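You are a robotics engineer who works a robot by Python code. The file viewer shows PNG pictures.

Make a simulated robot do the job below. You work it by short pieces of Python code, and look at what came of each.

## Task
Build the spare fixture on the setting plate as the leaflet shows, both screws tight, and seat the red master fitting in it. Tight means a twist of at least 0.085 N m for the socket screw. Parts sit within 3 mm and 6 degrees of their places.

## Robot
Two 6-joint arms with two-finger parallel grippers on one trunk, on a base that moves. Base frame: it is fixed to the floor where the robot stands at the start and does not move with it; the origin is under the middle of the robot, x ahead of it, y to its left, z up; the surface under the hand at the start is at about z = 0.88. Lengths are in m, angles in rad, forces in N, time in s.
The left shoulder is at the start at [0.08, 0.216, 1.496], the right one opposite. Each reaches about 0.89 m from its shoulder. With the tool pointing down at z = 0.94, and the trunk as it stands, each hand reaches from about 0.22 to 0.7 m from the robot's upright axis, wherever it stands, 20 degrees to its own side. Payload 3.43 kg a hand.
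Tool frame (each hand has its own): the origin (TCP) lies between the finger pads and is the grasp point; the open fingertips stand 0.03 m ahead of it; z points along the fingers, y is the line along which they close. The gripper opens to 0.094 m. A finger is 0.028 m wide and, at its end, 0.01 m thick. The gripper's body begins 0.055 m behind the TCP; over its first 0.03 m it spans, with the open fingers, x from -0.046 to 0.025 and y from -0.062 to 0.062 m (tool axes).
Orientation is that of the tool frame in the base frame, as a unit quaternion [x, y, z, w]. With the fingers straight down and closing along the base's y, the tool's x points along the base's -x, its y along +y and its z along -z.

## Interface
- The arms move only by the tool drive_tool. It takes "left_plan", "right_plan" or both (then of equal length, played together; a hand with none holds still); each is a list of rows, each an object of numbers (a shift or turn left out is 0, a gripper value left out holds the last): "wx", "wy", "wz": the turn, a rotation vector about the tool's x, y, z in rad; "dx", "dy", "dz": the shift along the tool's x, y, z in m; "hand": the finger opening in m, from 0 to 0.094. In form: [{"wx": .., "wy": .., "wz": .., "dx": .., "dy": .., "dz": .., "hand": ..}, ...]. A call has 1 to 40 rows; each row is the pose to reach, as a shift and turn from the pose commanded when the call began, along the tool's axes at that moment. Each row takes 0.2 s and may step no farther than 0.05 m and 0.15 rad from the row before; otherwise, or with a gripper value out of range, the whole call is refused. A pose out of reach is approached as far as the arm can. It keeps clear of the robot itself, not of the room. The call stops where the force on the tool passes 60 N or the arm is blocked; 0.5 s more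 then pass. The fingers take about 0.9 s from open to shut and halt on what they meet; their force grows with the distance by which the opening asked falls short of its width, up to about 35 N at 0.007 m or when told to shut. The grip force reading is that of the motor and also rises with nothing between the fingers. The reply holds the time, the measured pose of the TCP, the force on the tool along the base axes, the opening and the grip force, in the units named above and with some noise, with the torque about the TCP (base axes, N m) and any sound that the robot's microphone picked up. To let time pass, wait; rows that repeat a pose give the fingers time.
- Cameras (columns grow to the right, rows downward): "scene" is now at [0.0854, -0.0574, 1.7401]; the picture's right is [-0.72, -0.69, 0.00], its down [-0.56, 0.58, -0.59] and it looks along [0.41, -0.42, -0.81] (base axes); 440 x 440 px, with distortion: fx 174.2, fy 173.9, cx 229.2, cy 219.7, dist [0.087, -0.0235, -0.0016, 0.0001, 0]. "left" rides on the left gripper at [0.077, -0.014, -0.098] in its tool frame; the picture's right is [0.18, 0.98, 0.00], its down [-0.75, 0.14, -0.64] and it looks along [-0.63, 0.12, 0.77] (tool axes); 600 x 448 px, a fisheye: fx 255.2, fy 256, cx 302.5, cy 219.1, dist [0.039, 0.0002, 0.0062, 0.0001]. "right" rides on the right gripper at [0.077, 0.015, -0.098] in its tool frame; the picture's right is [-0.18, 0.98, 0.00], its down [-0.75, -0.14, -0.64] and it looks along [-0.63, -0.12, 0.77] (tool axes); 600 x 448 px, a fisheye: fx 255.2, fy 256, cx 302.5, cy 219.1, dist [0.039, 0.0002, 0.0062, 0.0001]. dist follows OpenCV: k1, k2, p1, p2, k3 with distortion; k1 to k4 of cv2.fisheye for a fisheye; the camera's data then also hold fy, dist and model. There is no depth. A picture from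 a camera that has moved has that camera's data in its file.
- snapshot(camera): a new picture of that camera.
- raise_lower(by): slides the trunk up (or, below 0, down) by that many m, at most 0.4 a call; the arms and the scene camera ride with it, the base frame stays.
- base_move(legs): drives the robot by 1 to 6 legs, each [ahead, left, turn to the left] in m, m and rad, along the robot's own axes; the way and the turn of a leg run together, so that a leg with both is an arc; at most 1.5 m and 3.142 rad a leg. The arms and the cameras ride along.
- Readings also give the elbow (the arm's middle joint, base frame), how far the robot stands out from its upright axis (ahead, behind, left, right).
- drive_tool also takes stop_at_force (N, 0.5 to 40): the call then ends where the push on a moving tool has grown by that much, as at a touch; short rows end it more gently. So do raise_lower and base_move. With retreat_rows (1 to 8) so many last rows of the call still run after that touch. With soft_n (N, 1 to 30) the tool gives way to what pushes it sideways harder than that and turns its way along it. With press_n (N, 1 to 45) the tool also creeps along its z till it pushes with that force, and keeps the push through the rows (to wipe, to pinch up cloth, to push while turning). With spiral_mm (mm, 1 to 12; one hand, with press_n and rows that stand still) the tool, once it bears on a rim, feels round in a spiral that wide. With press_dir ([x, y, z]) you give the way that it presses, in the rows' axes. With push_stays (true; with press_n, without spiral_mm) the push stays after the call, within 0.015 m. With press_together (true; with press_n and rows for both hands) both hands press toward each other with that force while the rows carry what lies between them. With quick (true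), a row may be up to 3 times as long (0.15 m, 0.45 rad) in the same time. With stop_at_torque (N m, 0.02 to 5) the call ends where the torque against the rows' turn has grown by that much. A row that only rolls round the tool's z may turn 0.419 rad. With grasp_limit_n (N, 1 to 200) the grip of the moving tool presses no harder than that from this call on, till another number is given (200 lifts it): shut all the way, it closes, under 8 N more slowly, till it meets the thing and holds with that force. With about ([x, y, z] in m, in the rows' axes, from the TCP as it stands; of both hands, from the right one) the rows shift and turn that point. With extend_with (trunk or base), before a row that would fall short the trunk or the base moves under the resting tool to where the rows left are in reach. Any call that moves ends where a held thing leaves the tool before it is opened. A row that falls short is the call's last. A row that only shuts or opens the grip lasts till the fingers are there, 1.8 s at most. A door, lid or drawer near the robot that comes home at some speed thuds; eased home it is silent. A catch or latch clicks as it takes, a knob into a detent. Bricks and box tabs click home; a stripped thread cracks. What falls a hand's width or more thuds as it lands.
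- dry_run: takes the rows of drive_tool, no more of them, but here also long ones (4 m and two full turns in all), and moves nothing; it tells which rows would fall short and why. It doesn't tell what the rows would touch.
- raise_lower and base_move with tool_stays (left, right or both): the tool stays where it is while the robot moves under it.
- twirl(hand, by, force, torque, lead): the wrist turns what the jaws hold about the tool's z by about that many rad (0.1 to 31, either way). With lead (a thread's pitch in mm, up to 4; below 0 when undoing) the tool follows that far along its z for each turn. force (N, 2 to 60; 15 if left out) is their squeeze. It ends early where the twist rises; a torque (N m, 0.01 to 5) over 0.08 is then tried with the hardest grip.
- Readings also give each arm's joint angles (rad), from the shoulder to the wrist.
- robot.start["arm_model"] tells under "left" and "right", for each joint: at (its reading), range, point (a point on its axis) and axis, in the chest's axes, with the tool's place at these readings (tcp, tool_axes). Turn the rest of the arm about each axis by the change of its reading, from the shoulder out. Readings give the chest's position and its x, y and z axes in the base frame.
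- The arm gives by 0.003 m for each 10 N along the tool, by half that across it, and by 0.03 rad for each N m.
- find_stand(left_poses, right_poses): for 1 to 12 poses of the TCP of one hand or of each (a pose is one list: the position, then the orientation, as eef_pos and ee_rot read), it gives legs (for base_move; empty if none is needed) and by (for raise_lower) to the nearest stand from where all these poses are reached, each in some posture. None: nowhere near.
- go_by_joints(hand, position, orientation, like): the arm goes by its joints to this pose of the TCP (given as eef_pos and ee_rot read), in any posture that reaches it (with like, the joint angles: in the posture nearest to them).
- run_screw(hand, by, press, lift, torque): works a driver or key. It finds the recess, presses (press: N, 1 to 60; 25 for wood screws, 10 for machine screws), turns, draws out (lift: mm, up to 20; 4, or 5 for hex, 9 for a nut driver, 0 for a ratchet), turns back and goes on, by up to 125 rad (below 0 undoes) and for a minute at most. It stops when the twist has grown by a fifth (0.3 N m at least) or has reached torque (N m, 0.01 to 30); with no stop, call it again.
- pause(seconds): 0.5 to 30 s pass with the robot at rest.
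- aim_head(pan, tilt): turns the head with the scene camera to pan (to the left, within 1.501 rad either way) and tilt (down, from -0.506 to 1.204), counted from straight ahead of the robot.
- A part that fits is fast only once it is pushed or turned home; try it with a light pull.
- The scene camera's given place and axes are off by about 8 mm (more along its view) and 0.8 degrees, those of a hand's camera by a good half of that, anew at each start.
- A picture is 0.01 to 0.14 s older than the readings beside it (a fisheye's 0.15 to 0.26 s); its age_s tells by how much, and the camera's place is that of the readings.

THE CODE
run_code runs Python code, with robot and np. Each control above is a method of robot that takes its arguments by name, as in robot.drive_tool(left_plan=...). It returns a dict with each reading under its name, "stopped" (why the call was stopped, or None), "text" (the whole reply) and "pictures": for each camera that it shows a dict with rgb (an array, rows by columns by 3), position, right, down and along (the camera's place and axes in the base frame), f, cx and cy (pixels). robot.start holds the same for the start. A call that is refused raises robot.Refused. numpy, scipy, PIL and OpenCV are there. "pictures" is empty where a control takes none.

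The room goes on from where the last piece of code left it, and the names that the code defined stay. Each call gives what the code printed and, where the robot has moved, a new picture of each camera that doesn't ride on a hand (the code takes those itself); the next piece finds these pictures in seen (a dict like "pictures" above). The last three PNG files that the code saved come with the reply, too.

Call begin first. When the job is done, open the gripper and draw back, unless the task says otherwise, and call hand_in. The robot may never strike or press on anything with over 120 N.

Request:
begin()

```text
The code runs in /workdir/runs/start0.
t: 0.0
left_eef_pos: [0.5485, -0.0235, 1.1035]
left_ee_rot: [0.0, 1.0, -0.001, 0.001]
left_contact_force: [0.3, 0.2, 0.0]
left_wrist_torque: [0.01, 0.0, 0.02]
left_grip_width: 0.0937
left_grip_force: 0.0
left_joint angles: [-0.471, 0.555, 0.0, 1.456, 0.0, -2.011, 0.471]
left_elbow: [0.2796, 0.1153, 1.2066]
right_eef_pos: [0.2889, -0.3592, 1.0004]
right_ee_rot: [-0.002, 1.0, 0.001, -0.001]
right_contact_force: [0.5, -0.6, 0.8]
right_wrist_torque: [-0.02, 0.01, -0.01]
right_grip_width: 0.094
right_grip_force: 0.0
right_joint angles: [0.599, -0.264, 0.0, 2.168, 0.0, -1.904, -0.6]
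right_elbow: [0.0306, -0.1841, 1.1364]
trunk travel left (down, up): [-0.827, 0.013]
robot x, y, heading: [0.0037, 0.0005, 0.001]
stands out: [0.601, 0.337, 0.31, 0.421]
chest position: [0.0001, 0.0008, 1.4959]
chest axes: [[1.0, 0.0, -0.0002], [0.0, 1.0, 0.0001], [0.0002, -0.0001, 1.0]]
head pan, tilt: [-0.805, 0.941]
at 0 s; pictures: scene
```

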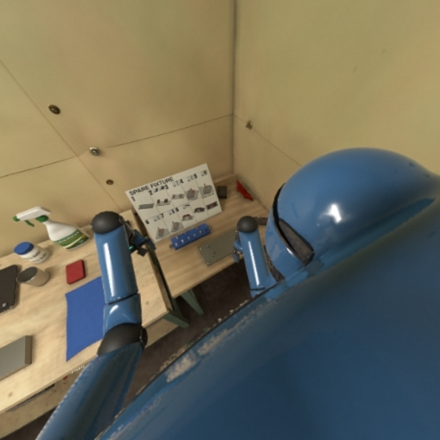

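```python
from PIL import Image
import cv2, json
print(robot.start.keys())
print(robot.start['arm_model'])
def save(p,name,scale=1):
    im=Image.fromarray(p['rgb'])
    if scale!=1: im=im.resize((int(im.width*scale),int(im.height*scale)),Image.LANCZOS)
    im.save(name)
for c in ['scene','left','right']:
    r=robot.snapshot(camera=c)
    p=r['pictures'][c]
    print({k:v for k,v in p.items() if k!='rgb'})
    save(p,c+'.png',2)
```

```text
dict_keys(['stopped', 'text', 't', 'left_eef_pos', 'left_ee_rot', 'left_contact_force', 'left_wrist_torque', 'left_grip_width', 'left_grip_force', 'left_joint angles', 'left_elbow', 'right_eef_pos', 'right_ee_rot', 'right_contact_force', 'right_wrist_torque', 'right_grip_width', 'right_grip_force', 'right_joint angles', 'right_elbow', 'trunk travel left (down, up)', 'robot x, y, heading', 'stands out', 'chest position', 'chest axes', 'head pan, tilt', 'pictures', 'arm_model'])
{'left': {'at': [-0.47089, 0.55467, 0.0, 1.45595, 0.0, -2.0101, 0.47089], 'range': [[-1.8675, 1.8675], [-1.15192, 2.16421], [0.0, 0.0], [0.03491, 2.56563], [-2.86234, 2.86234], [-2.00713, 2.00713], [-3.00197, 3.00197]], 'point': [[0.0797, 0.2157, 0.1021], [0.0797, 0.2157, 0.0002], [0.1308, 0.1898, -0.0922], [0.2779, 0.1149, -0.2884], [0.3739, 0.066, -0.2786], [0.548, -0.0226, -0.1866], [0.5481, -0.0227, -0.2566]], 'axis': [[-0.0002, 0.0001, 1.0], [-0.4536, -0.8912, 0.0], [0.0, 0.0, 0.0], [-0.4536, -0.8912, 0.0], [-0.8063, 0.4104, -0.4259], [-0.4536, -0.8912, -0.0001], [-0.0007, 0.0003, 1.0]], 'slides': [False, False, False, False, False, False, False], 'tcp': [0.5482, -0.0227, -0.3916], 'tool_axes': [[-1.0, 0.0, -0.0007], [0.0, 1.0, -0.0003], [0.0007, -0.0003, -1.0]]}, 'right': {'at': [0.59847, -0.26424, 0.0, 2.1684, -0.00035, -1.90381, -0.5997], 'range': [[-1.8675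, 1.8675], [-1.15192, 2.16421], [0.0, 0.0], [0.03491, 2.56563], [-2.86234, 2.86234], [-2.00713, 2.00713], [-3.00197, 3.00197]], 'point': [[0.0797, -0.2155, 0.1021], [0.0797, -0.2155, 0.0002], [0.0563, -0.1995, -0.1047], [0.0311, -0.1824, -0.3593], [0.1205, -0.2433, -0.361], [0.289, -0.3582, -0.2903], [0.2891, -0.3583, -0.3603]], 'axis': [[0.0002, -0.0001, -1.0], [-0.5633, -0.8262, 0.0], [0.0, 0.0, 0.0], [-0.5633, -0.8262, 0.0], [0.7807, -0.5323, 0.3275], [-0.5634, -0.8262, 0.0004], [0.0004, -0.0007, -1.0]], 'slides': [False, False, False, False, False, False, False], 'tcp': [0.2891, -0.3584, -0.4953], 'tool_axes': [[-1.0, -0.0011, -0.0004], [-0.0011, 1.0, -0.0007], [0.0004, -0.0007, -1.0]]}}
{'position': array([ 0.0854, -0.0574,  1.7401]), 'right': array([-7.203e-01, -6.937e-01,  1.000e-04]), 'down': array([-0.5603,  0.5817, -0.5897]), 'along': array([ 0.409 , -0.4248, -0.8076]), 'f': 174.2, 'cx': 229.2, 'cy': 219.7, 'fy': 173.9, 'dist': array([ 0.087 , -0.0235, -0.0016,  0.0001,  0.    ]), 'model': 'radial', 'age_s': 0.04}
{'position': array([ 0.471 , -0.0381,  1.1999]), 'right': array([-1.832e-01,  9.831e-01, -4.000e-04]), 'down': array([0.7534, 0.1406, 0.6423]), 'along': array([ 0.6315,  0.1174, -0.7664]), 'f': 255.2, 'cx': 302.5, 'cy': 219.1, 'fy': 256.0, 'dist': array([0.039 , 0.0002, 0.0062, 0.0001]), 'model': 'fisheye', 'age_s': 0.202}
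{'position': array([ 0.2124, -0.3438,  1.0977]), 'right': array([ 1.826e-01,  9.832e-01, -6.000e-04]), 'down': array([ 0.7539, -0.1396,  0.6421]), 'along': array([ 0.6312, -0.1178, -0.7666]), 'f': 255.2, 'cx': 302.5, 'cy': 219.1, 'fy': 256.0, 'dist': array([0.039 , 0.0002, 0.0062, 0.0001]), 'model': 'fisheye', 'age_s': 0.204}
at 0 s; pictures: scene.png, left.png, right.png
```

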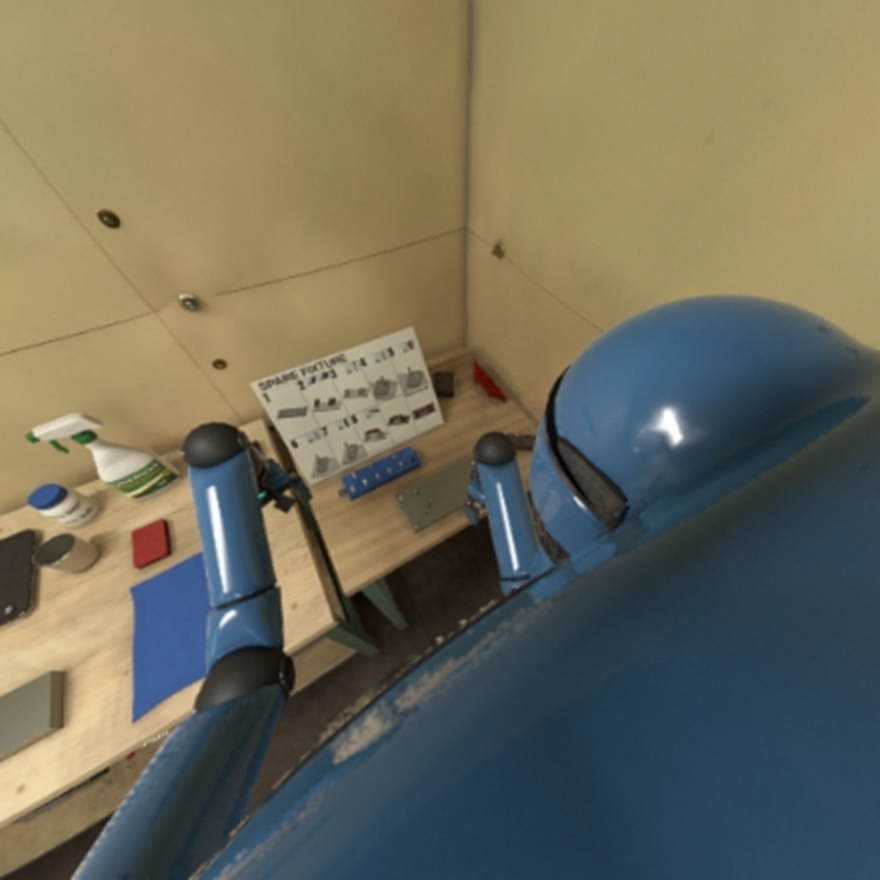

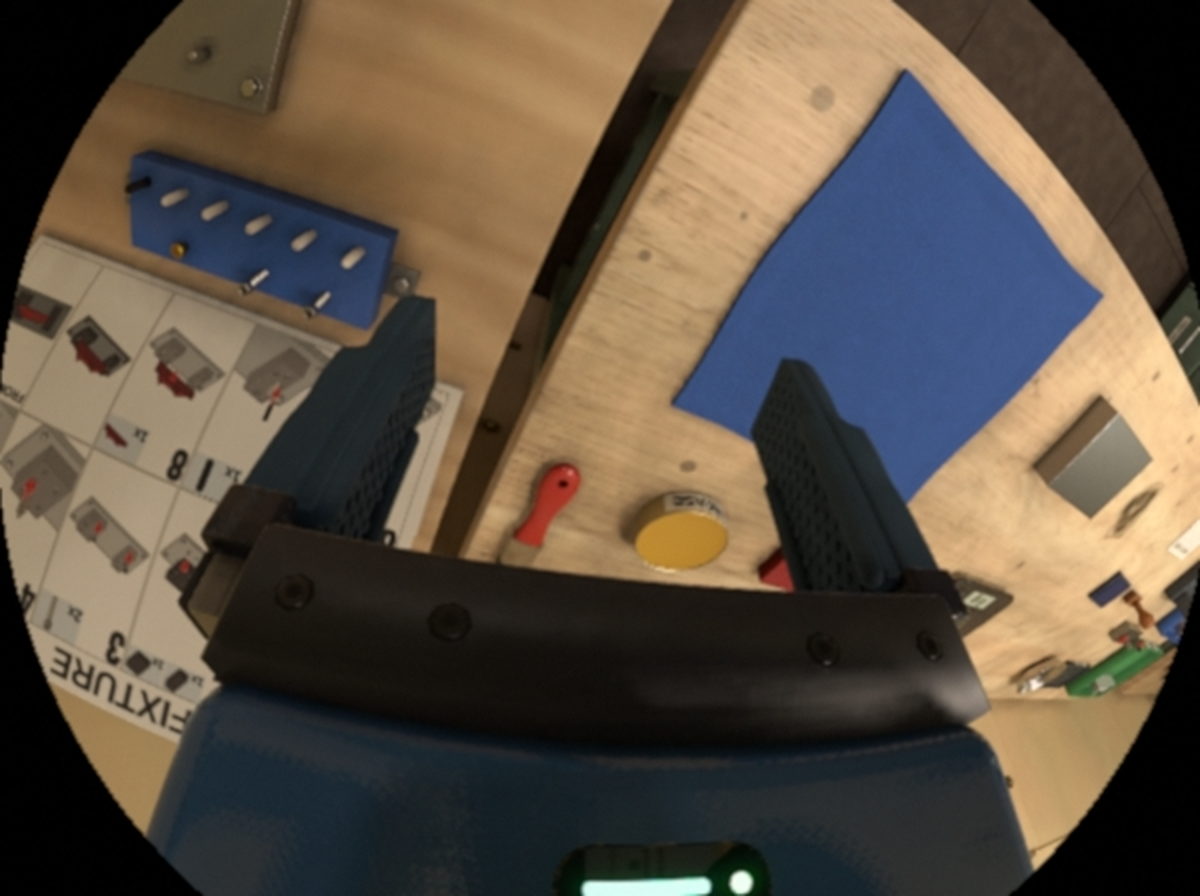

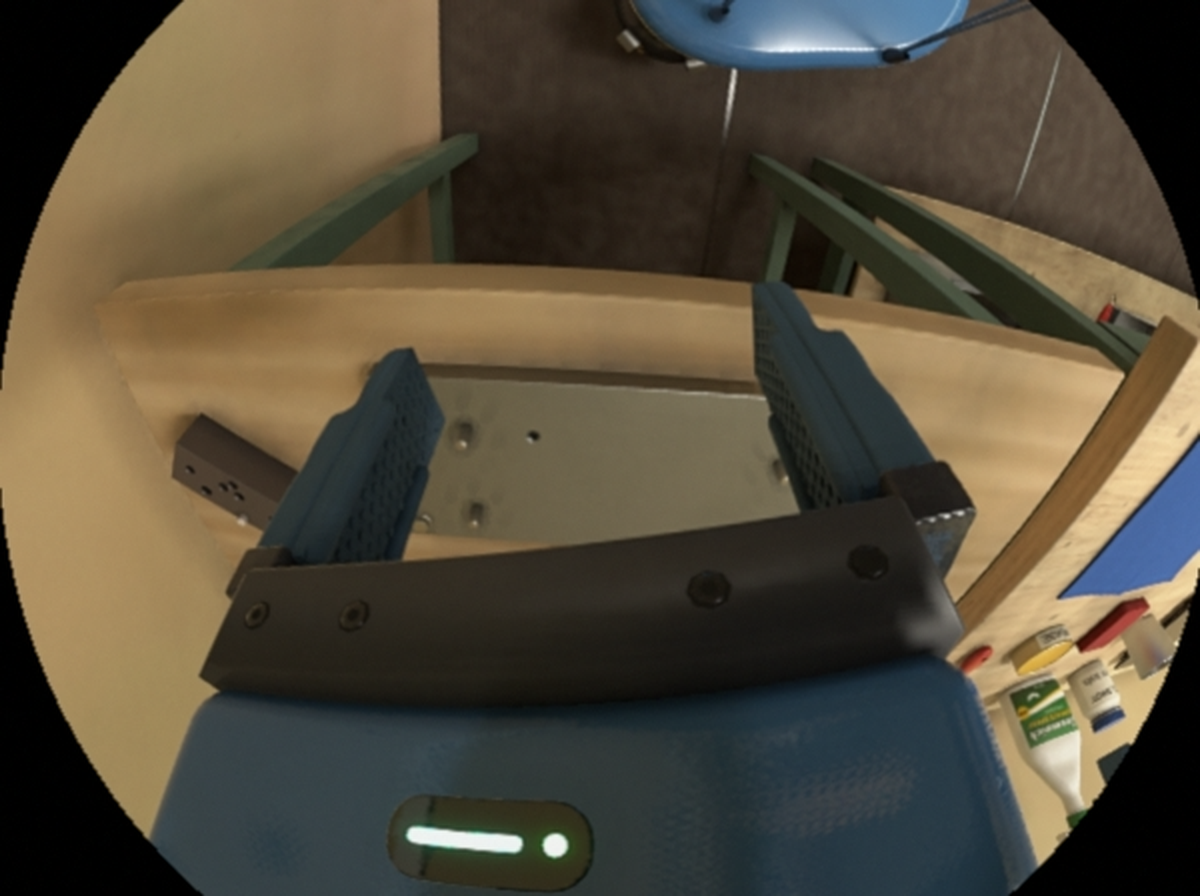

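```python
import time
from scipy.spatial.transform import Rotation as Rot
S={'last':robot.start}
def upd(r):
    if 'left_eef_pos' in r: S['last']=r
    return r
def pose(h):
    r=S['last']; return np.array(r[h+'_eef_pos'],float), Rot.from_quat(r[h+'_ee_rot']).as_matrix()
def snap(c):
    r=robot.snapshot(camera=c); upd(r); p=r['pictures'][c]
    if c!='scene':
        p['tcp']=pose(c)
    return p
def ray(p,u,v):
    K=np.array([[p['f'],0,p['cx']],[0,p['fy'],p['cy']],[0,0,1]],float)
    pt=np.array([[[u,v]]],float)
    if p['model']=='fisheye':
        xd=(u-p['cx'])/p['f']; yd=(v-p['cy'])/p['fy']; td=np.hypot(xd,yd); k=p['dist']; t=td
        for _ in range(30):
            f=t*(1+k[0]*t**2+k[1]*t**4+k[2]*t**6+k[3]*t**8)-td
            df=1+3*k[0]*t**2+5*k[1]*t**4+7*k[2]*t**6+9*k[3]*t**8
            t-=f/df
        s=np.sin(t)/max(td,1e-12); d=np.array([xd*s,yd*s,np.cos(t)])
    else:
        x,y=cv2.undistortPoints(pt,K,np.array(p['dist'],float))[0,0]; d=np.array([x,y,1.])
    w=d[0]*np.array(p['right'])+d[1]*np.array(p['down'])+d[2]*np.array(p['along'])
    return w/np.linalg.norm(w)
def onz(p,u,v,z):
    d=ray(p,u,v); o=np.array(p['position']); return o+d*(z-o[2])/d[2]
def proj(p,P):
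    P=np.asarray(P,float); D=P-np.array(p['position'])
    x=D@np.array(p['right']); y=D@np.array(p['down']); z=D@np.array(p['along'])
    k=p['dist']
    if p['model']=='fisheye':
        r=np.hypot(x,y); t=np.arctan2(r,z); td=t*(1+k[0]*t**2+k[1]*t**4+k[2]*t**6+k[3]*t**8)
        s=td/np.maximum(r,1e-12); return np.stack([p['cx']+p['f']*x*s,p['cy']+p['fy']*y*s],-1)
    x=x/z;y=y/z;r2=x*x+y*y;g=1+k[0]*r2+k[1]*r2**2+k[4]*r2**3
    xd=x*g+2*k[2]*x*y+k[3]*(r2+2*x*x); yd=y*g+k[2]*(r2+2*y*y)+2*k[3]*x*y
    return np.stack([p['cx']+p['f']*xd,p['cy']+p['fy']*yd],-1)
def tri(obs):
    A=np.zeros((3,3));b=np.zeros(3)
    for p,u,v in obs:
        d=ray(p,u,v);M=np.eye(3)-np.outer(d,d);A+=M;b+=M@np.array(p['position'])
    X=np.linalg.solve(A,b)
    return X,[np.round(proj(p,X)-np.array([u,v]),1).tolist() for p,u,v in obs]
np.set_printoptions(precision=4,suppress=True,linewidth=160)
sc=snap('scene');pl=snap('left');pr=snap('right')
print(pl.keys())
# bolt at plate corner; leaflet corners
print('plate pin', tri([(sc,414/2,500/2),(pl,198/2,53/2)]))
print('rack', tri([(sc,341/2,493/2),(pl,402/2,285/2)]))
print('leaf BL', tri([(sc,310/2,485/2),(pl,463/2,390/2)]))
print('leaf BR', tri([(sc,443/2,421/2),(pl,43/2,237/2)]))
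for n,uv in dict(plFL=(416,531),plBL=(396,496),red=(487,381),blk=(444,384),corner=(470,348),frontL=(347,597),LTL=(251,383),LTR=(413,326)).items():
    print(n,onz(sc,uv[0]/2,uv[1]/2,0.80),onz(sc,uv[0]/2,uv[1]/2,0.88))
```

```text
dict_keys(['position', 'right', 'down', 'along', 'f', 'cx', 'cy', 'fy', 'dist', 'model', 'age_s', 'rgb', 'tcp'])
plate pin (array([ 0.461, -0.278,  0.906]), [[-0.1, -1.3], [3.9, -4.3]])
rack (array([ 0.6317, -0.1584,  0.8677]), [[0.0, 0.2], [-0.6, 0.8]])
leaf BL (array([ 0.7462, -0.1179,  0.8262]), [[-0.1, -0.1], [0.0, -0.2]])
leaf BR (array([ 0.6007, -0.525 ,  0.882 ]), [[0.3, 0.6], [-0.7, 2.2]])
plFL [ 0.4268 -0.2417  0.8   ] [ 0.3978 -0.226   0.88  ]
plBL [ 0.5503 -0.2726  0.8   ] [ 0.5107 -0.2543  0.88  ]
red [ 0.6739 -0.825   0.8   ] [ 0.6238 -0.7596  0.88  ]
blk [ 0.7802 -0.7007  0.8   ] [ 0.7211 -0.646   0.88  ]
corner [ 0.8496 -0.9195  0.8   ] [ 0.7845 -0.8462  0.88  ]
frontL [ 0.4245 -0.0131  0.8   ] [ 0.3956 -0.0169  0.88  ]
LTL [ 1.287  -0.2082  0.8   ] [ 1.1847 -0.1954  0.88  ]
LTR [ 1.1242 -0.8533  0.8   ] [ 1.0358 -0.7856  0.88  ]
at 0 s; pictures: none, as the robot has not moved
```

```python
R0=np.diag([-1.,1,-1])
def Rz(a): return Rot.from_euler('z',a,degrees=True).as_matrix()
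def Ry(a): return Rot.from_euler('y',a,degrees=True).as_matrix()
def Rx(a): return Rot.from_euler('x',a,degrees=True).as_matrix()
def ori(yaw=0,tilt=0,side=0): return Rz(yaw)@Ry(-tilt)@Rx(side)@R0
def rows_to(h,P,R=None,step=0.04,astep=0.12,hand=None,start=None):
    p0,Rc=pose(h) if start is None else start
    if R is None: R=Rc
    d=Rc.T@(np.array(P,float)-p0); w=Rot.from_matrix(Rc.T@R).as_rotvec()
    n=int(max(1,np.ceil(np.linalg.norm(d)/step),np.ceil(np.linalg.norm(w)/astep)))
    rows=[]
    for i in range(1,n+1):
        f=i/n; r=dict(dx=d[0]*f,dy=d[1]*f,dz=d[2]*f,wx=w[0]*f,wy=w[1]*f,wz=w[2]*f)
        if hand is not None: r['hand']=hand
        rows.append({k:float(v) for k,v in r.items()})
    return rows
def brief(r,h):
    P,R=pose(h)
    print(h,'pos',P,'z',R[:,2],'yaw %.1f'%np.degrees(np.arctan2(-R[0,1],R[1,1])),'F',r[h+'_contact_force'],'T',r[h+'_wrist_torque'],'w',r[h+'_grip_width'],'gf',r[h+'_grip_force'],'stop:',r['stopped'])
def extra(r):
    keys=('t:','left_','right_','trunk travel','robot x','stands out','chest ','head pan')
    return [l for l in r['text'].split('\n') if l.strip() and not l.startswith(keys)]
def drive(h,rows,quiet=False,**kw):
    r=upd(robot.drive_tool(**{h+'_plan':rows},**kw))
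    if not quiet or r['stopped']:
        brief(r,h); e=extra(r)
        if e: print('   ',e)
    return r
def move(h,P,R=None,step=0.04,astep=0.12,hand=None,quiet=False,**kw):
    if R is None: R=pose(h)[1]
    while True:
        rows=rows_to(h,P,R,step,astep,hand)
        r=drive(h,rows[:40],quiet=quiet,**kw)
        if len(rows)<=40 or r['stopped']: return r
def dry(h,P,R=None):
    rows=rows_to(h,P,R,step=0.1,astep=0.3)
    r=robot.dry_run(**{h+'_plan':rows}); return r['text']
def show(p,name,scale=2,rot=True,crop=None):
    a=p['rgb']
    if crop: a=a[crop[1]:crop[3],crop[0]:crop[2]]
    im=Image.fromarray(a)
    if rot: im=im.rotate(180)
    im=im.resize((int(im.width*scale),int(im.height*scale)),Image.BICUBIC); im.save(name)
print(dry('right',[0.33,-0.36,1.15],ori(0,20)))
r=move('right',[0.33,-0.36,1.15],ori(0,0))
print(r['text'])
pr1=snap('right')
show(pr1,'a.png')
r=move('right',[0.48,-0.32,1.13],ori(-12,30))
pr2=snap('right')
show(pr2,'b.png')
```

```text
right hand would fall short: row 2 (row 2: joint 5 at its end (1 is at the shoulder); short by 0.067 m and 0.14 rad; no clear posture reaches the last pose from here; it does with the base -0.141 m ahead and 0.141 to the left; it does with the tool turned by [0.349, -0.367, 0.122] rad about the base axes; with extend_with the robot looks for a place from which the rows are in reach)
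right pos [ 0.2987 -0.3583  1.0317] z [ 0.002 -0.004 -1.   ] yaw -0.0 F [0.5, 0.2, 0.1] T [0.04, -0.01, -0.02] w 0.094 gf 0.0 stop: None
    ['right hand out of reach, approached as far as the arm can: row 1 (row 1: joint 5 at its end (1 is at the shoulder); short by 0.005 m and 0.0 rad)', "right joints allow a turn about the tool's z of: [3.491, -2.269]"]
t: 0.9
left_eef_pos: [0.5484, -0.0235, 1.1033]
left_ee_rot: [0.0, 1.0, -0.001, 0.001]
left_contact_force: [0.5, 0.3, 0.3]
left_wrist_torque: [0.0, 0.0, 0.03]
left_grip_width: 0.0937
left_grip_force: 0.0
left_joint angles: [-0.471, 0.555, 0.0, 1.454, 0.0, -2.009, 0.471]
left_elbow: [0.2796, 0.1153, 1.2066]
right_eef_pos: [0.2987, -0.3583, 1.0317]
right_ee_rot: [0.0, 1.0, -0.002, 0.001]
right_contact_force: [0.5, 0.2, 0.1]
right_wrist_torque: [0.04, -0.01, -0.02]
right_grip_width: 0.094
right_grip_force: 0.0
right_joint angles: [0.581, -0.218, 0.0, 2.234, -0.002, -2.014, -0.585]
right_elbow: [0.0426, -0.1916, 1.1349]
right hand out of reach, approached as far as the arm can: row 1 (row 1: joint 5 at its end (1 is at the shoulder); short by 0.005 m and 0.0 rad)
right joints allow a turn about the tool's z of: [3.491, -2.269]
trunk travel left (down, up): [-0.827, 0.013]
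robot x, y, heading: [0.0037, 0.0005, 0.001]
stands out: [0.601, 0.337, 0.31, 0.421]
chest position: [-0.0002, 0.0009, 1.4959]
chest axes: [[1.0, 0.0, 0.0001], [0.0, 1.0, 0.0], [-0.0001, 0.0, 1.0]]
head pan, tilt: [-0.805, 0.941]
right pos [ 0.4804 -0.3197  1.1331] z [ 0.4907 -0.0991 -0.8657] yaw -11.7 F [0.8, 0.1, 0.8] T [0.0, -0.02, -0.01] w 0.094 gf 0.1 stop: None
    ["right joints allow a turn about the tool's z of: [2.967, -2.967]"]
at 3 s; pictures: scene, a.png, b.png
```

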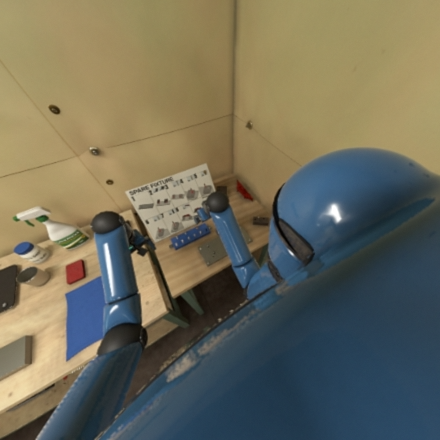

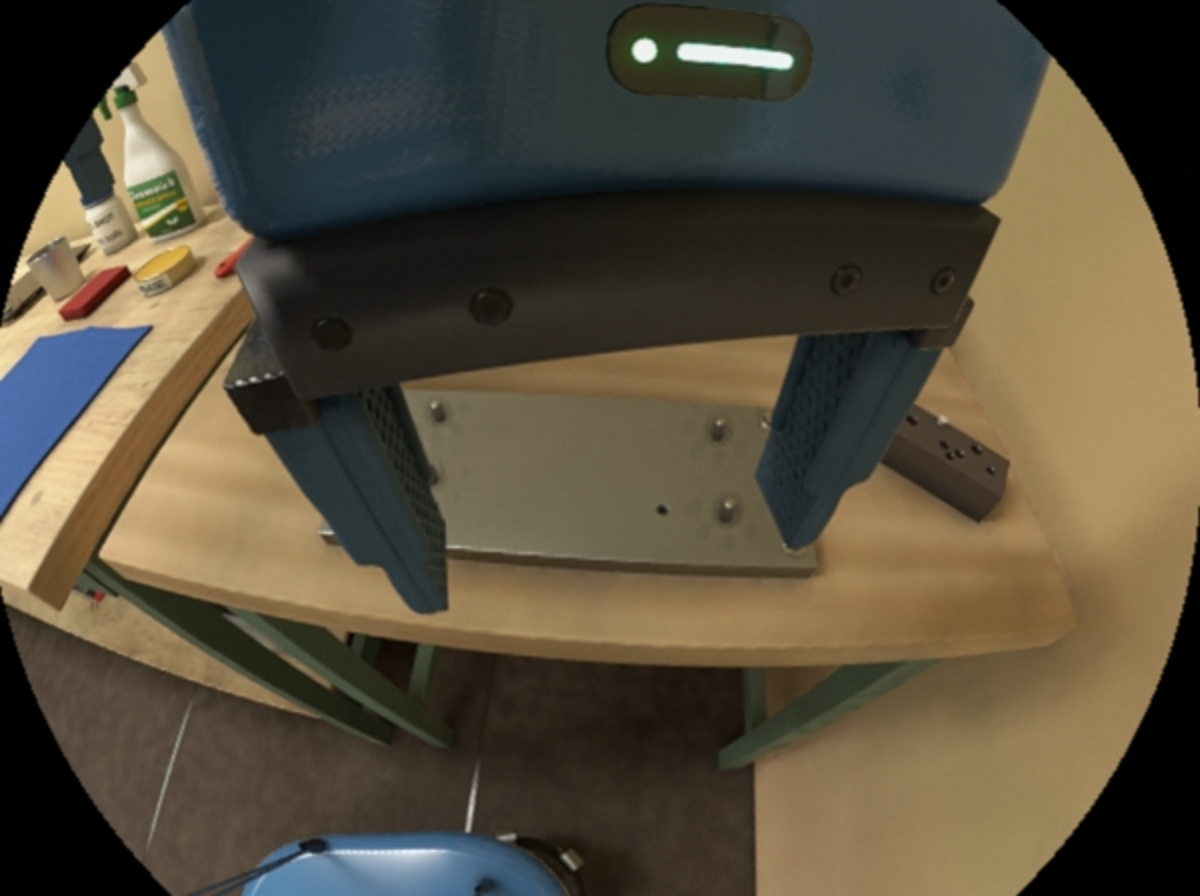

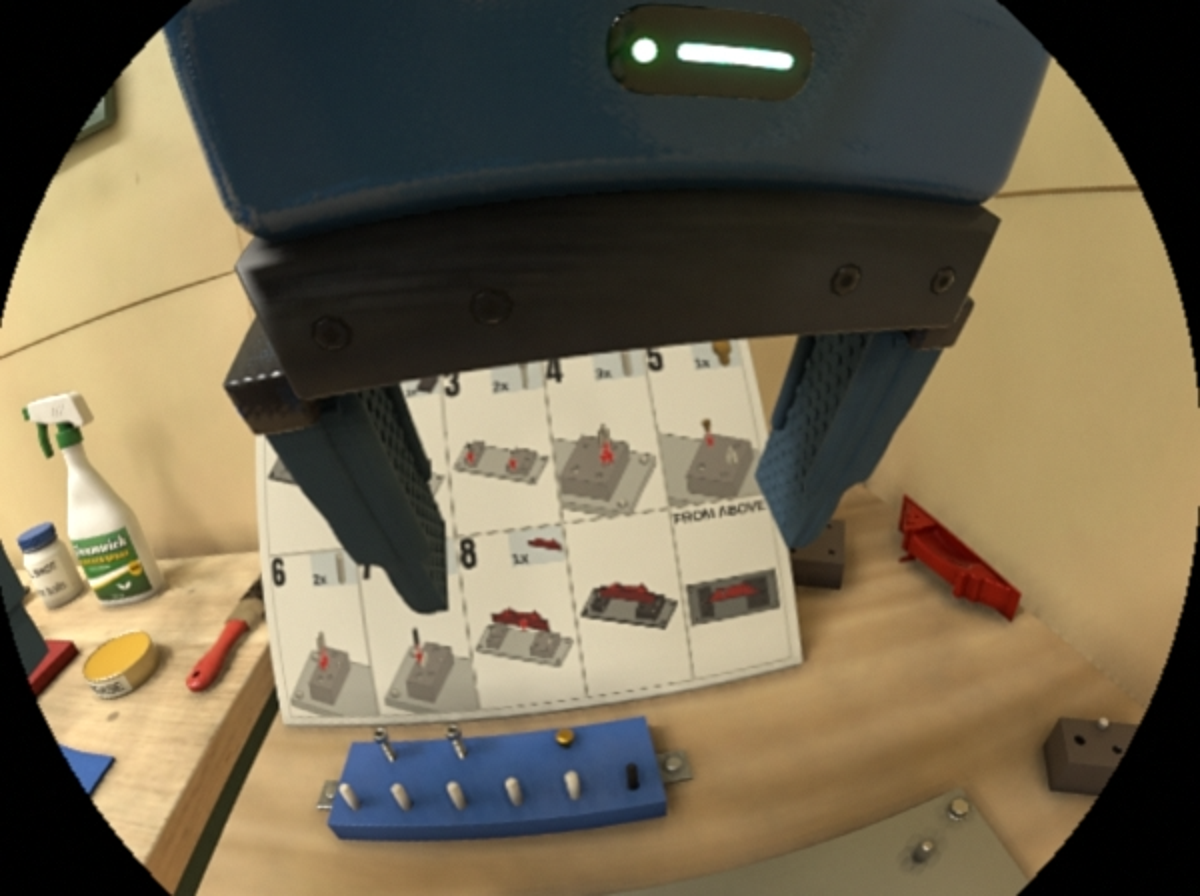

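```python
def U(X,Y,s=2): return (600-X/s-0.5,448-Y/s-0.5)
def Un(X,Y,s=2): return (X/s-0.5,Y/s-0.5)
print('BL',tri([(pr2,*U(285,724)),(pl,*Un(463,390)),(sc,*Un(310,485))]))
print('BR',tri([(pr2,*U(802,663)),(pl,*Un(43,237)),(sc,*Un(443,421))]))
print('rackL bolt',tri([(pr2,*U(331,793)),(pl,*Un(402,285))]))
print('gold',tri([(pr2,*U(565,738)),(pl,*Un(179,249))]))
print('bolt plate',tri([(pr2,*U(958,806)),(pr1,*U(769,420))]))
print('pin plate',tri([(pr2,*U(927,846)),(pr1,*U(719,423))]))
r=move('right',[0.52,-0.33,1.17],ori(-15,58))
pr3=snap('right')
show(pr3,'b.png')
```

```text
BL (array([ 0.7014, -0.1082,  0.8847]), [[-1.2, 4.1], [-1.2, -0.9], [-0.3, 1.4]])
BR (array([ 0.5991, -0.5238,  0.8805]), [[0.9, 5.0], [0.5, 1.5], [0.8, 1.5]])
rackL bolt (array([ 0.6186, -0.151 ,  0.8822]), [[-0.3, 2.7], [1.3, -2.5]])
gold (array([ 0.5937, -0.3209,  0.9053]), [[0.0, 2.2], [1.0, -1.8]])
bolt plate (array([ 0.4188, -0.4975,  0.9011]), [[0.4, -0.6], [-0.5, 0.4]])
pin plate (array([ 0.4114, -0.4565,  0.9125]), [[0.1, -0.1], [-0.1, 0.1]])
right pos [ 0.5191 -0.3313  1.168 ] z [ 0.8175 -0.2288 -0.5285] yaw -15.6 F [0.5, -0.1, 0.7] T [0.02, 0.04, 0.0] w 0.094 gf 0.1 stop: None
    ["right joints allow a turn about the tool's z of: [2.967, -2.967]"]
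at 4 s; pictures: scene, b.png
```

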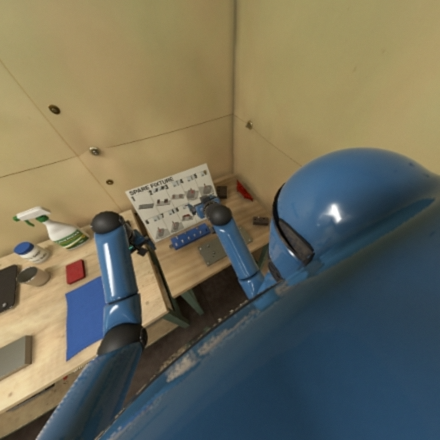

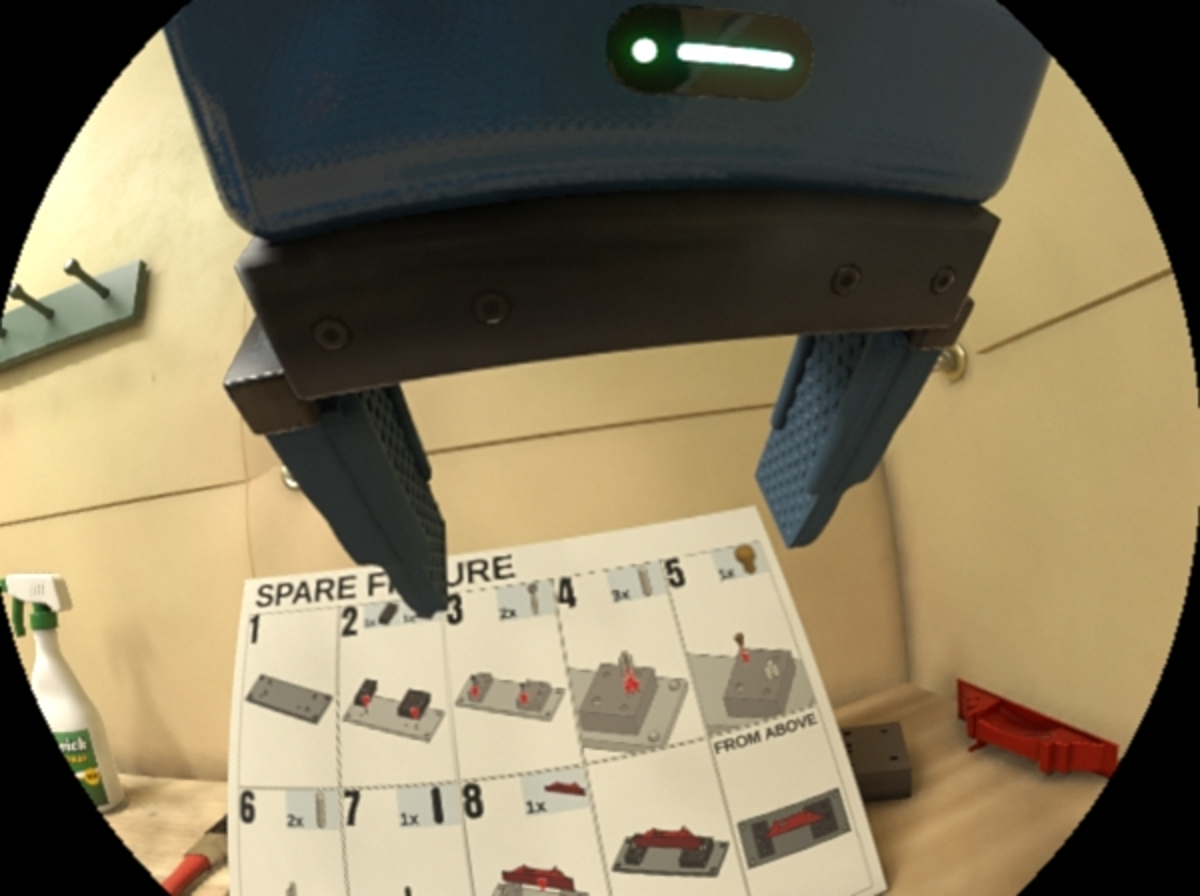

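```python
TL,e=tri([(pr3,*U(246,579)),(sc,*Un(251,383))]);print(TL,e)
TR,e=tri([(pr3,*U(755,507)),(sc,*Un(413,326))]);print(TR,e)
print(tri([(pr3,*U(675,573)),(pr2,*U(655,357))]))
print(tri([(pr3,*U(473,803)),(pr2,*U(468,555))]))
print(tri([(pr3,*U(247,808)),(pr2,*U(278,572))]))
print(tri([(pr3,*U(888,892)),(pr2,*U(802,663))]))
```

```text
[ 0.8405 -0.1494  1.1509] [[-1.4, 1.0], [-0.3, 0.5]]
[ 0.7452 -0.5615  1.1469] [[0.7, -0.1], [0.2, -0.0]]
(array([ 0.7159, -0.4596,  1.1127]), [[-0.2, -0.1], [0.2, 0.1]])
(array([ 0.5362, -0.2883,  1.0863]), [[0.8, -0.0], [-0.6, 0.0]])
(array([ 0.7622, -0.1337,  0.9891]), [[1.0, -1.6], [-0.7, 1.5]])
(array([ 0.6197, -0.5499,  0.8395]), [[0.0, -0.3], [-0.0, 0.2]])
at 4 s; pictures: none, as the robot has not moved
```

```python
LBL=np.array([0.7014,-0.1082,0.8847]);LBR=np.array([0.5991,-0.5238,0.8805]);LTL=TL.copy();LTR=TR.copy()
ex=(LBR-LBL+LTR-LTL);ex[2]=0;ex/=np.linalg.norm(ex)
ey=(LTL-LBL+LTR-LBR);ey-=ex*(ey@ex);ey/=np.linalg.norm(ey)
ln=np.cross(ex,ey);print(ex,ey,ln)
LO=(LBL+LBR+LTL+LTR)/4-ex*0.2125-ey*0.15
CAM={'right':np.array([0.077,0.015,-0.098]),'left':np.array([0.077,-0.014,-0.098])}
def rect(p,O,e1,e2,a0,a1,b0,b1,res):
    a=np.arange(a0,a1,res);b=np.arange(b1,b0,-res)
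    A,B=np.meshgrid(a,b);P=O+A[...,None]*e1+B[...,None]*e2
    uv=proj(p,P).astype(np.float32)
    return cv2.remap(p['rgb'],uv[...,0],uv[...,1],cv2.INTER_CUBIC)
def leafpose(a,b,d=0.165,off=8):
    yaw=np.degrees(np.arctan2(-ln[1],-ln[0])); tilt=np.degrees(np.arccos(ln[2]))-off
    R=ori(yaw,tilt)
    C=LO+a*ex+b*ey+d*ln
    P=C-R@CAM['right']
    return P,R
LV={}
for i,a in enumerate([0.125,0.21,0.295,0.375]):
    P,R=leafpose(a,0.19)
    print(P,'clear',(P+0.03*R[:,2]-LO)@ln,dry('right',P,R))
```

```text
[-0.2322 -0.9727  0.    ] [ 0.4721 -0.1127  0.8743] [-0.8504  0.203   0.4854]
[ 0.7381 -0.2651  1.1333] clear 0.027529358427153948 every row is in reach
[ 0.7184 -0.3478  1.1333] clear 0.02752935842715392 every row is in reach
[ 0.6987 -0.4305  1.1333] clear 0.027529358427153892 every row is in reach
[ 0.6801 -0.5083  1.1333] clear 0.027529358427153948 every row is in reach
at 4 s; pictures: scene
```

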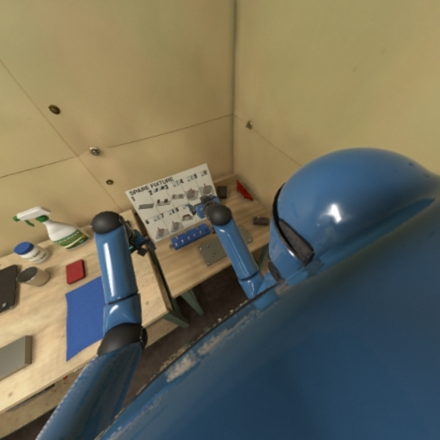

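```python
def snapavg(c,n=4):
    time.sleep(0.3)
    ps=[snap(c) for _ in range(n)]
    p=ps[-1]; p['rgb']=np.mean([q['rgb'].astype(np.float32) for q in ps],0).round().astype(np.uint8)
    p['position']=np.mean([q['position'] for q in ps],0)
    for k in ('right','down','along'):
        v=np.mean([q[k] for q in ps],0); p[k]=v/np.linalg.norm(v)
    return p
ims=[]
for i,a in enumerate([0.125,0.21,0.295,0.375]):
    P,R=leafpose(a,0.19,0.17)
    r=move('right',P,R,step=0.03,stop_at_force=5 if i==0 else None) if i==0 else move('right',P,R,step=0.03)
    LV[2+i]=snapavg('right')
    ims.append(rect(LV[2+i],LO,ex,ey,a-0.06,a+0.06,0.13,0.285,0.0002))
Image.fromarray(np.hstack(ims[:2])).save('a.png');Image.fromarray(np.hstack(ims[2:])).save('b.png')
show(LV[4],'c.png')
```

```text
right pos [ 0.7355 -0.2618  1.1372] z [ 0.7783 -0.1847 -0.6   ] yaw -13.0 F [-0.3, 0.8, -0.1] T [-0.02, 0.0, 0.01] w 0.094 gf 0.0 stop: None
    ["right joints allow a turn about the tool's z of: [2.793, -3.142]"]
right pos [ 0.7113 -0.3468  1.1347] z [ 0.7757 -0.1827 -0.604 ] yaw -13.5 F [0.0, 0.4, -0.4] T [-0.01, -0.02, -0.02] w 0.094 gf 0.1 stop: None
    ["right joints allow a turn about the tool's z of: [2.967, -2.967]"]
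right pos [ 0.6943 -0.4294  1.1347] z [ 0.7757 -0.1827 -0.604 ] yaw -13.5 F [0.3, -0.1, -0.1] T [-0.05, -0.05, 0.0] w 0.094 gf 0.0 stop: None
    ["right joints allow a turn about the tool's z of: [3.142, -2.793]"]
right pos [ 0.6771 -0.506   1.1369] z [ 0.7786 -0.184  -0.5999] yaw -13.3 F [-0.1, 0.3, 0.1] T [0.02, -0.03, 0.02] w 0.094 gf 0.0 stop: None
    ["right joints allow a turn about the tool's z of: [3.316, -2.618]"]
at 18 s; pictures: scene, a.png, b.png, c.png
```

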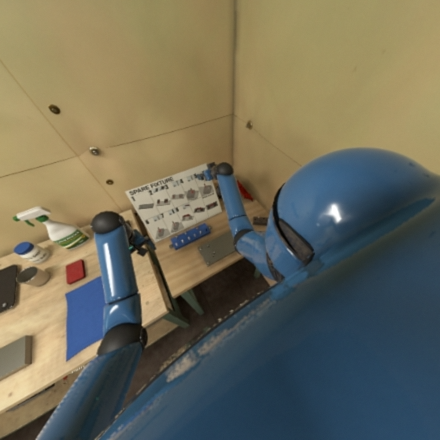

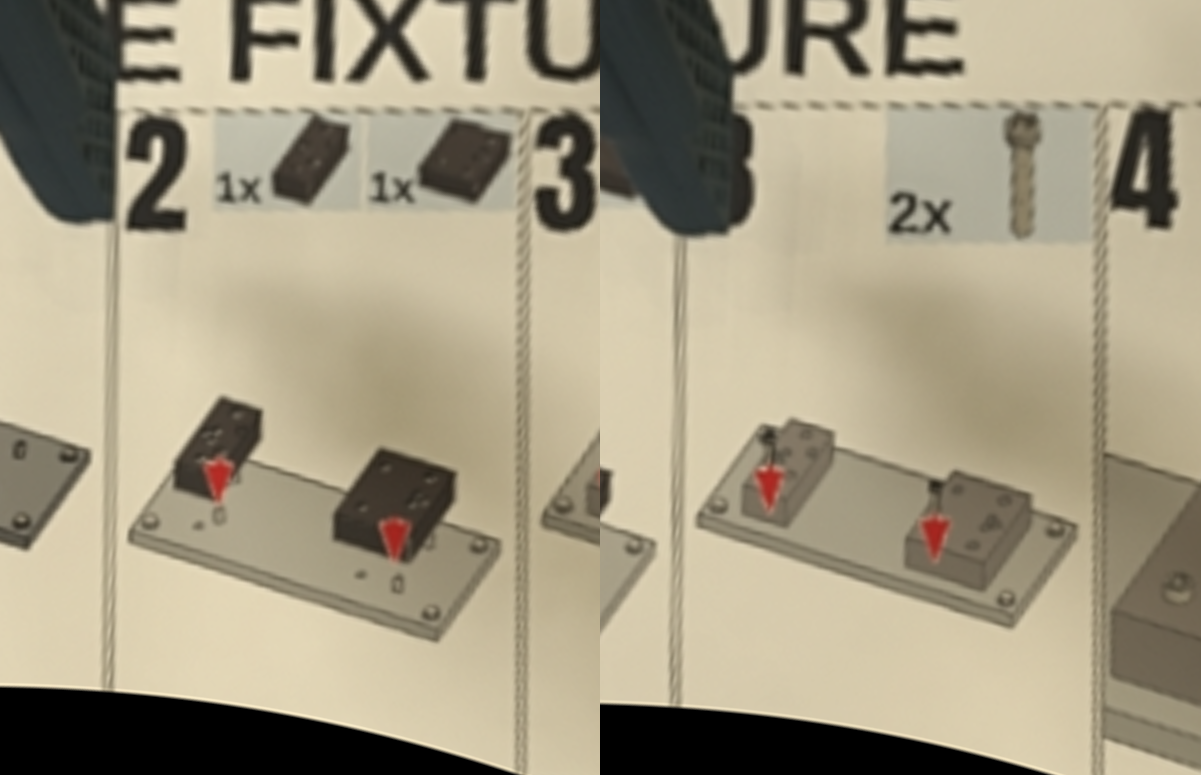

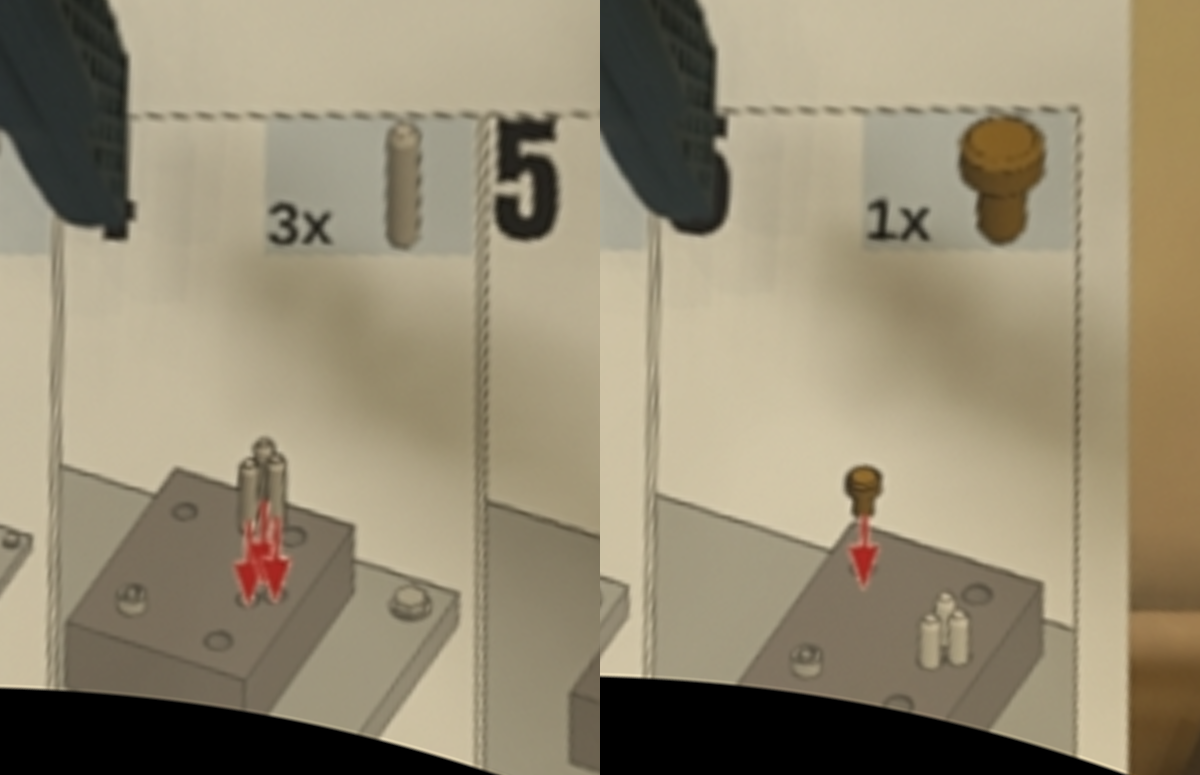

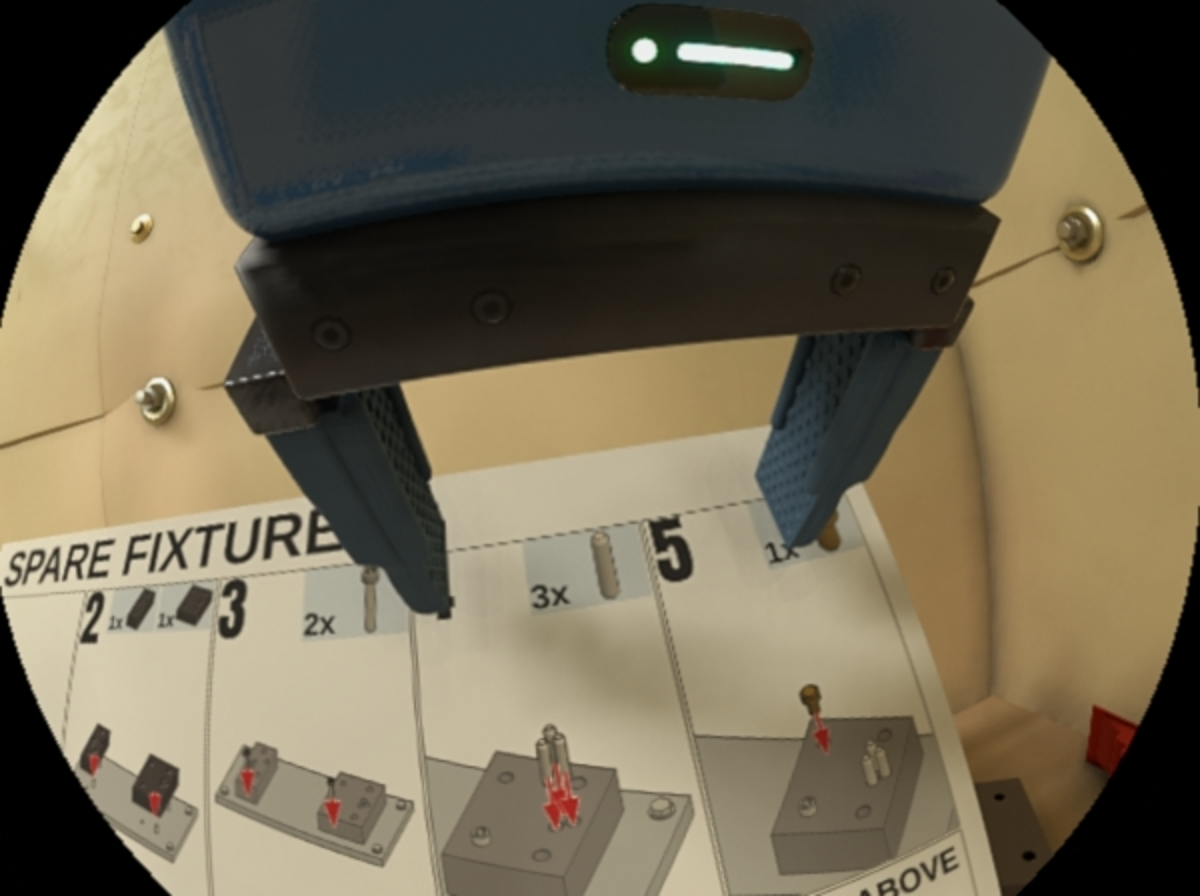

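```python
ims=[]
for i,a in enumerate([0.375,0.295,0.21,0.125,0.05]):
    P,R=leafpose(a,0.055,0.17)
    r=move('right',P,R,step=0.03,quiet=True)
    LV[10-i]=snapavg('right')
    ims.append(rect(LV[10-i],LO,ex,ey,a-0.055,a+0.055,0.0,0.145,0.00018))
Image.fromarray(np.hstack([ims[4],ims[3]])).save('a.png');Image.fromarray(np.hstack([ims[2],ims[1]])).save('b.png');Image.fromarray(ims[0]).save('c.png')
```

```text
at 25 s; pictures: scene, a.png, b.png, c.png
```

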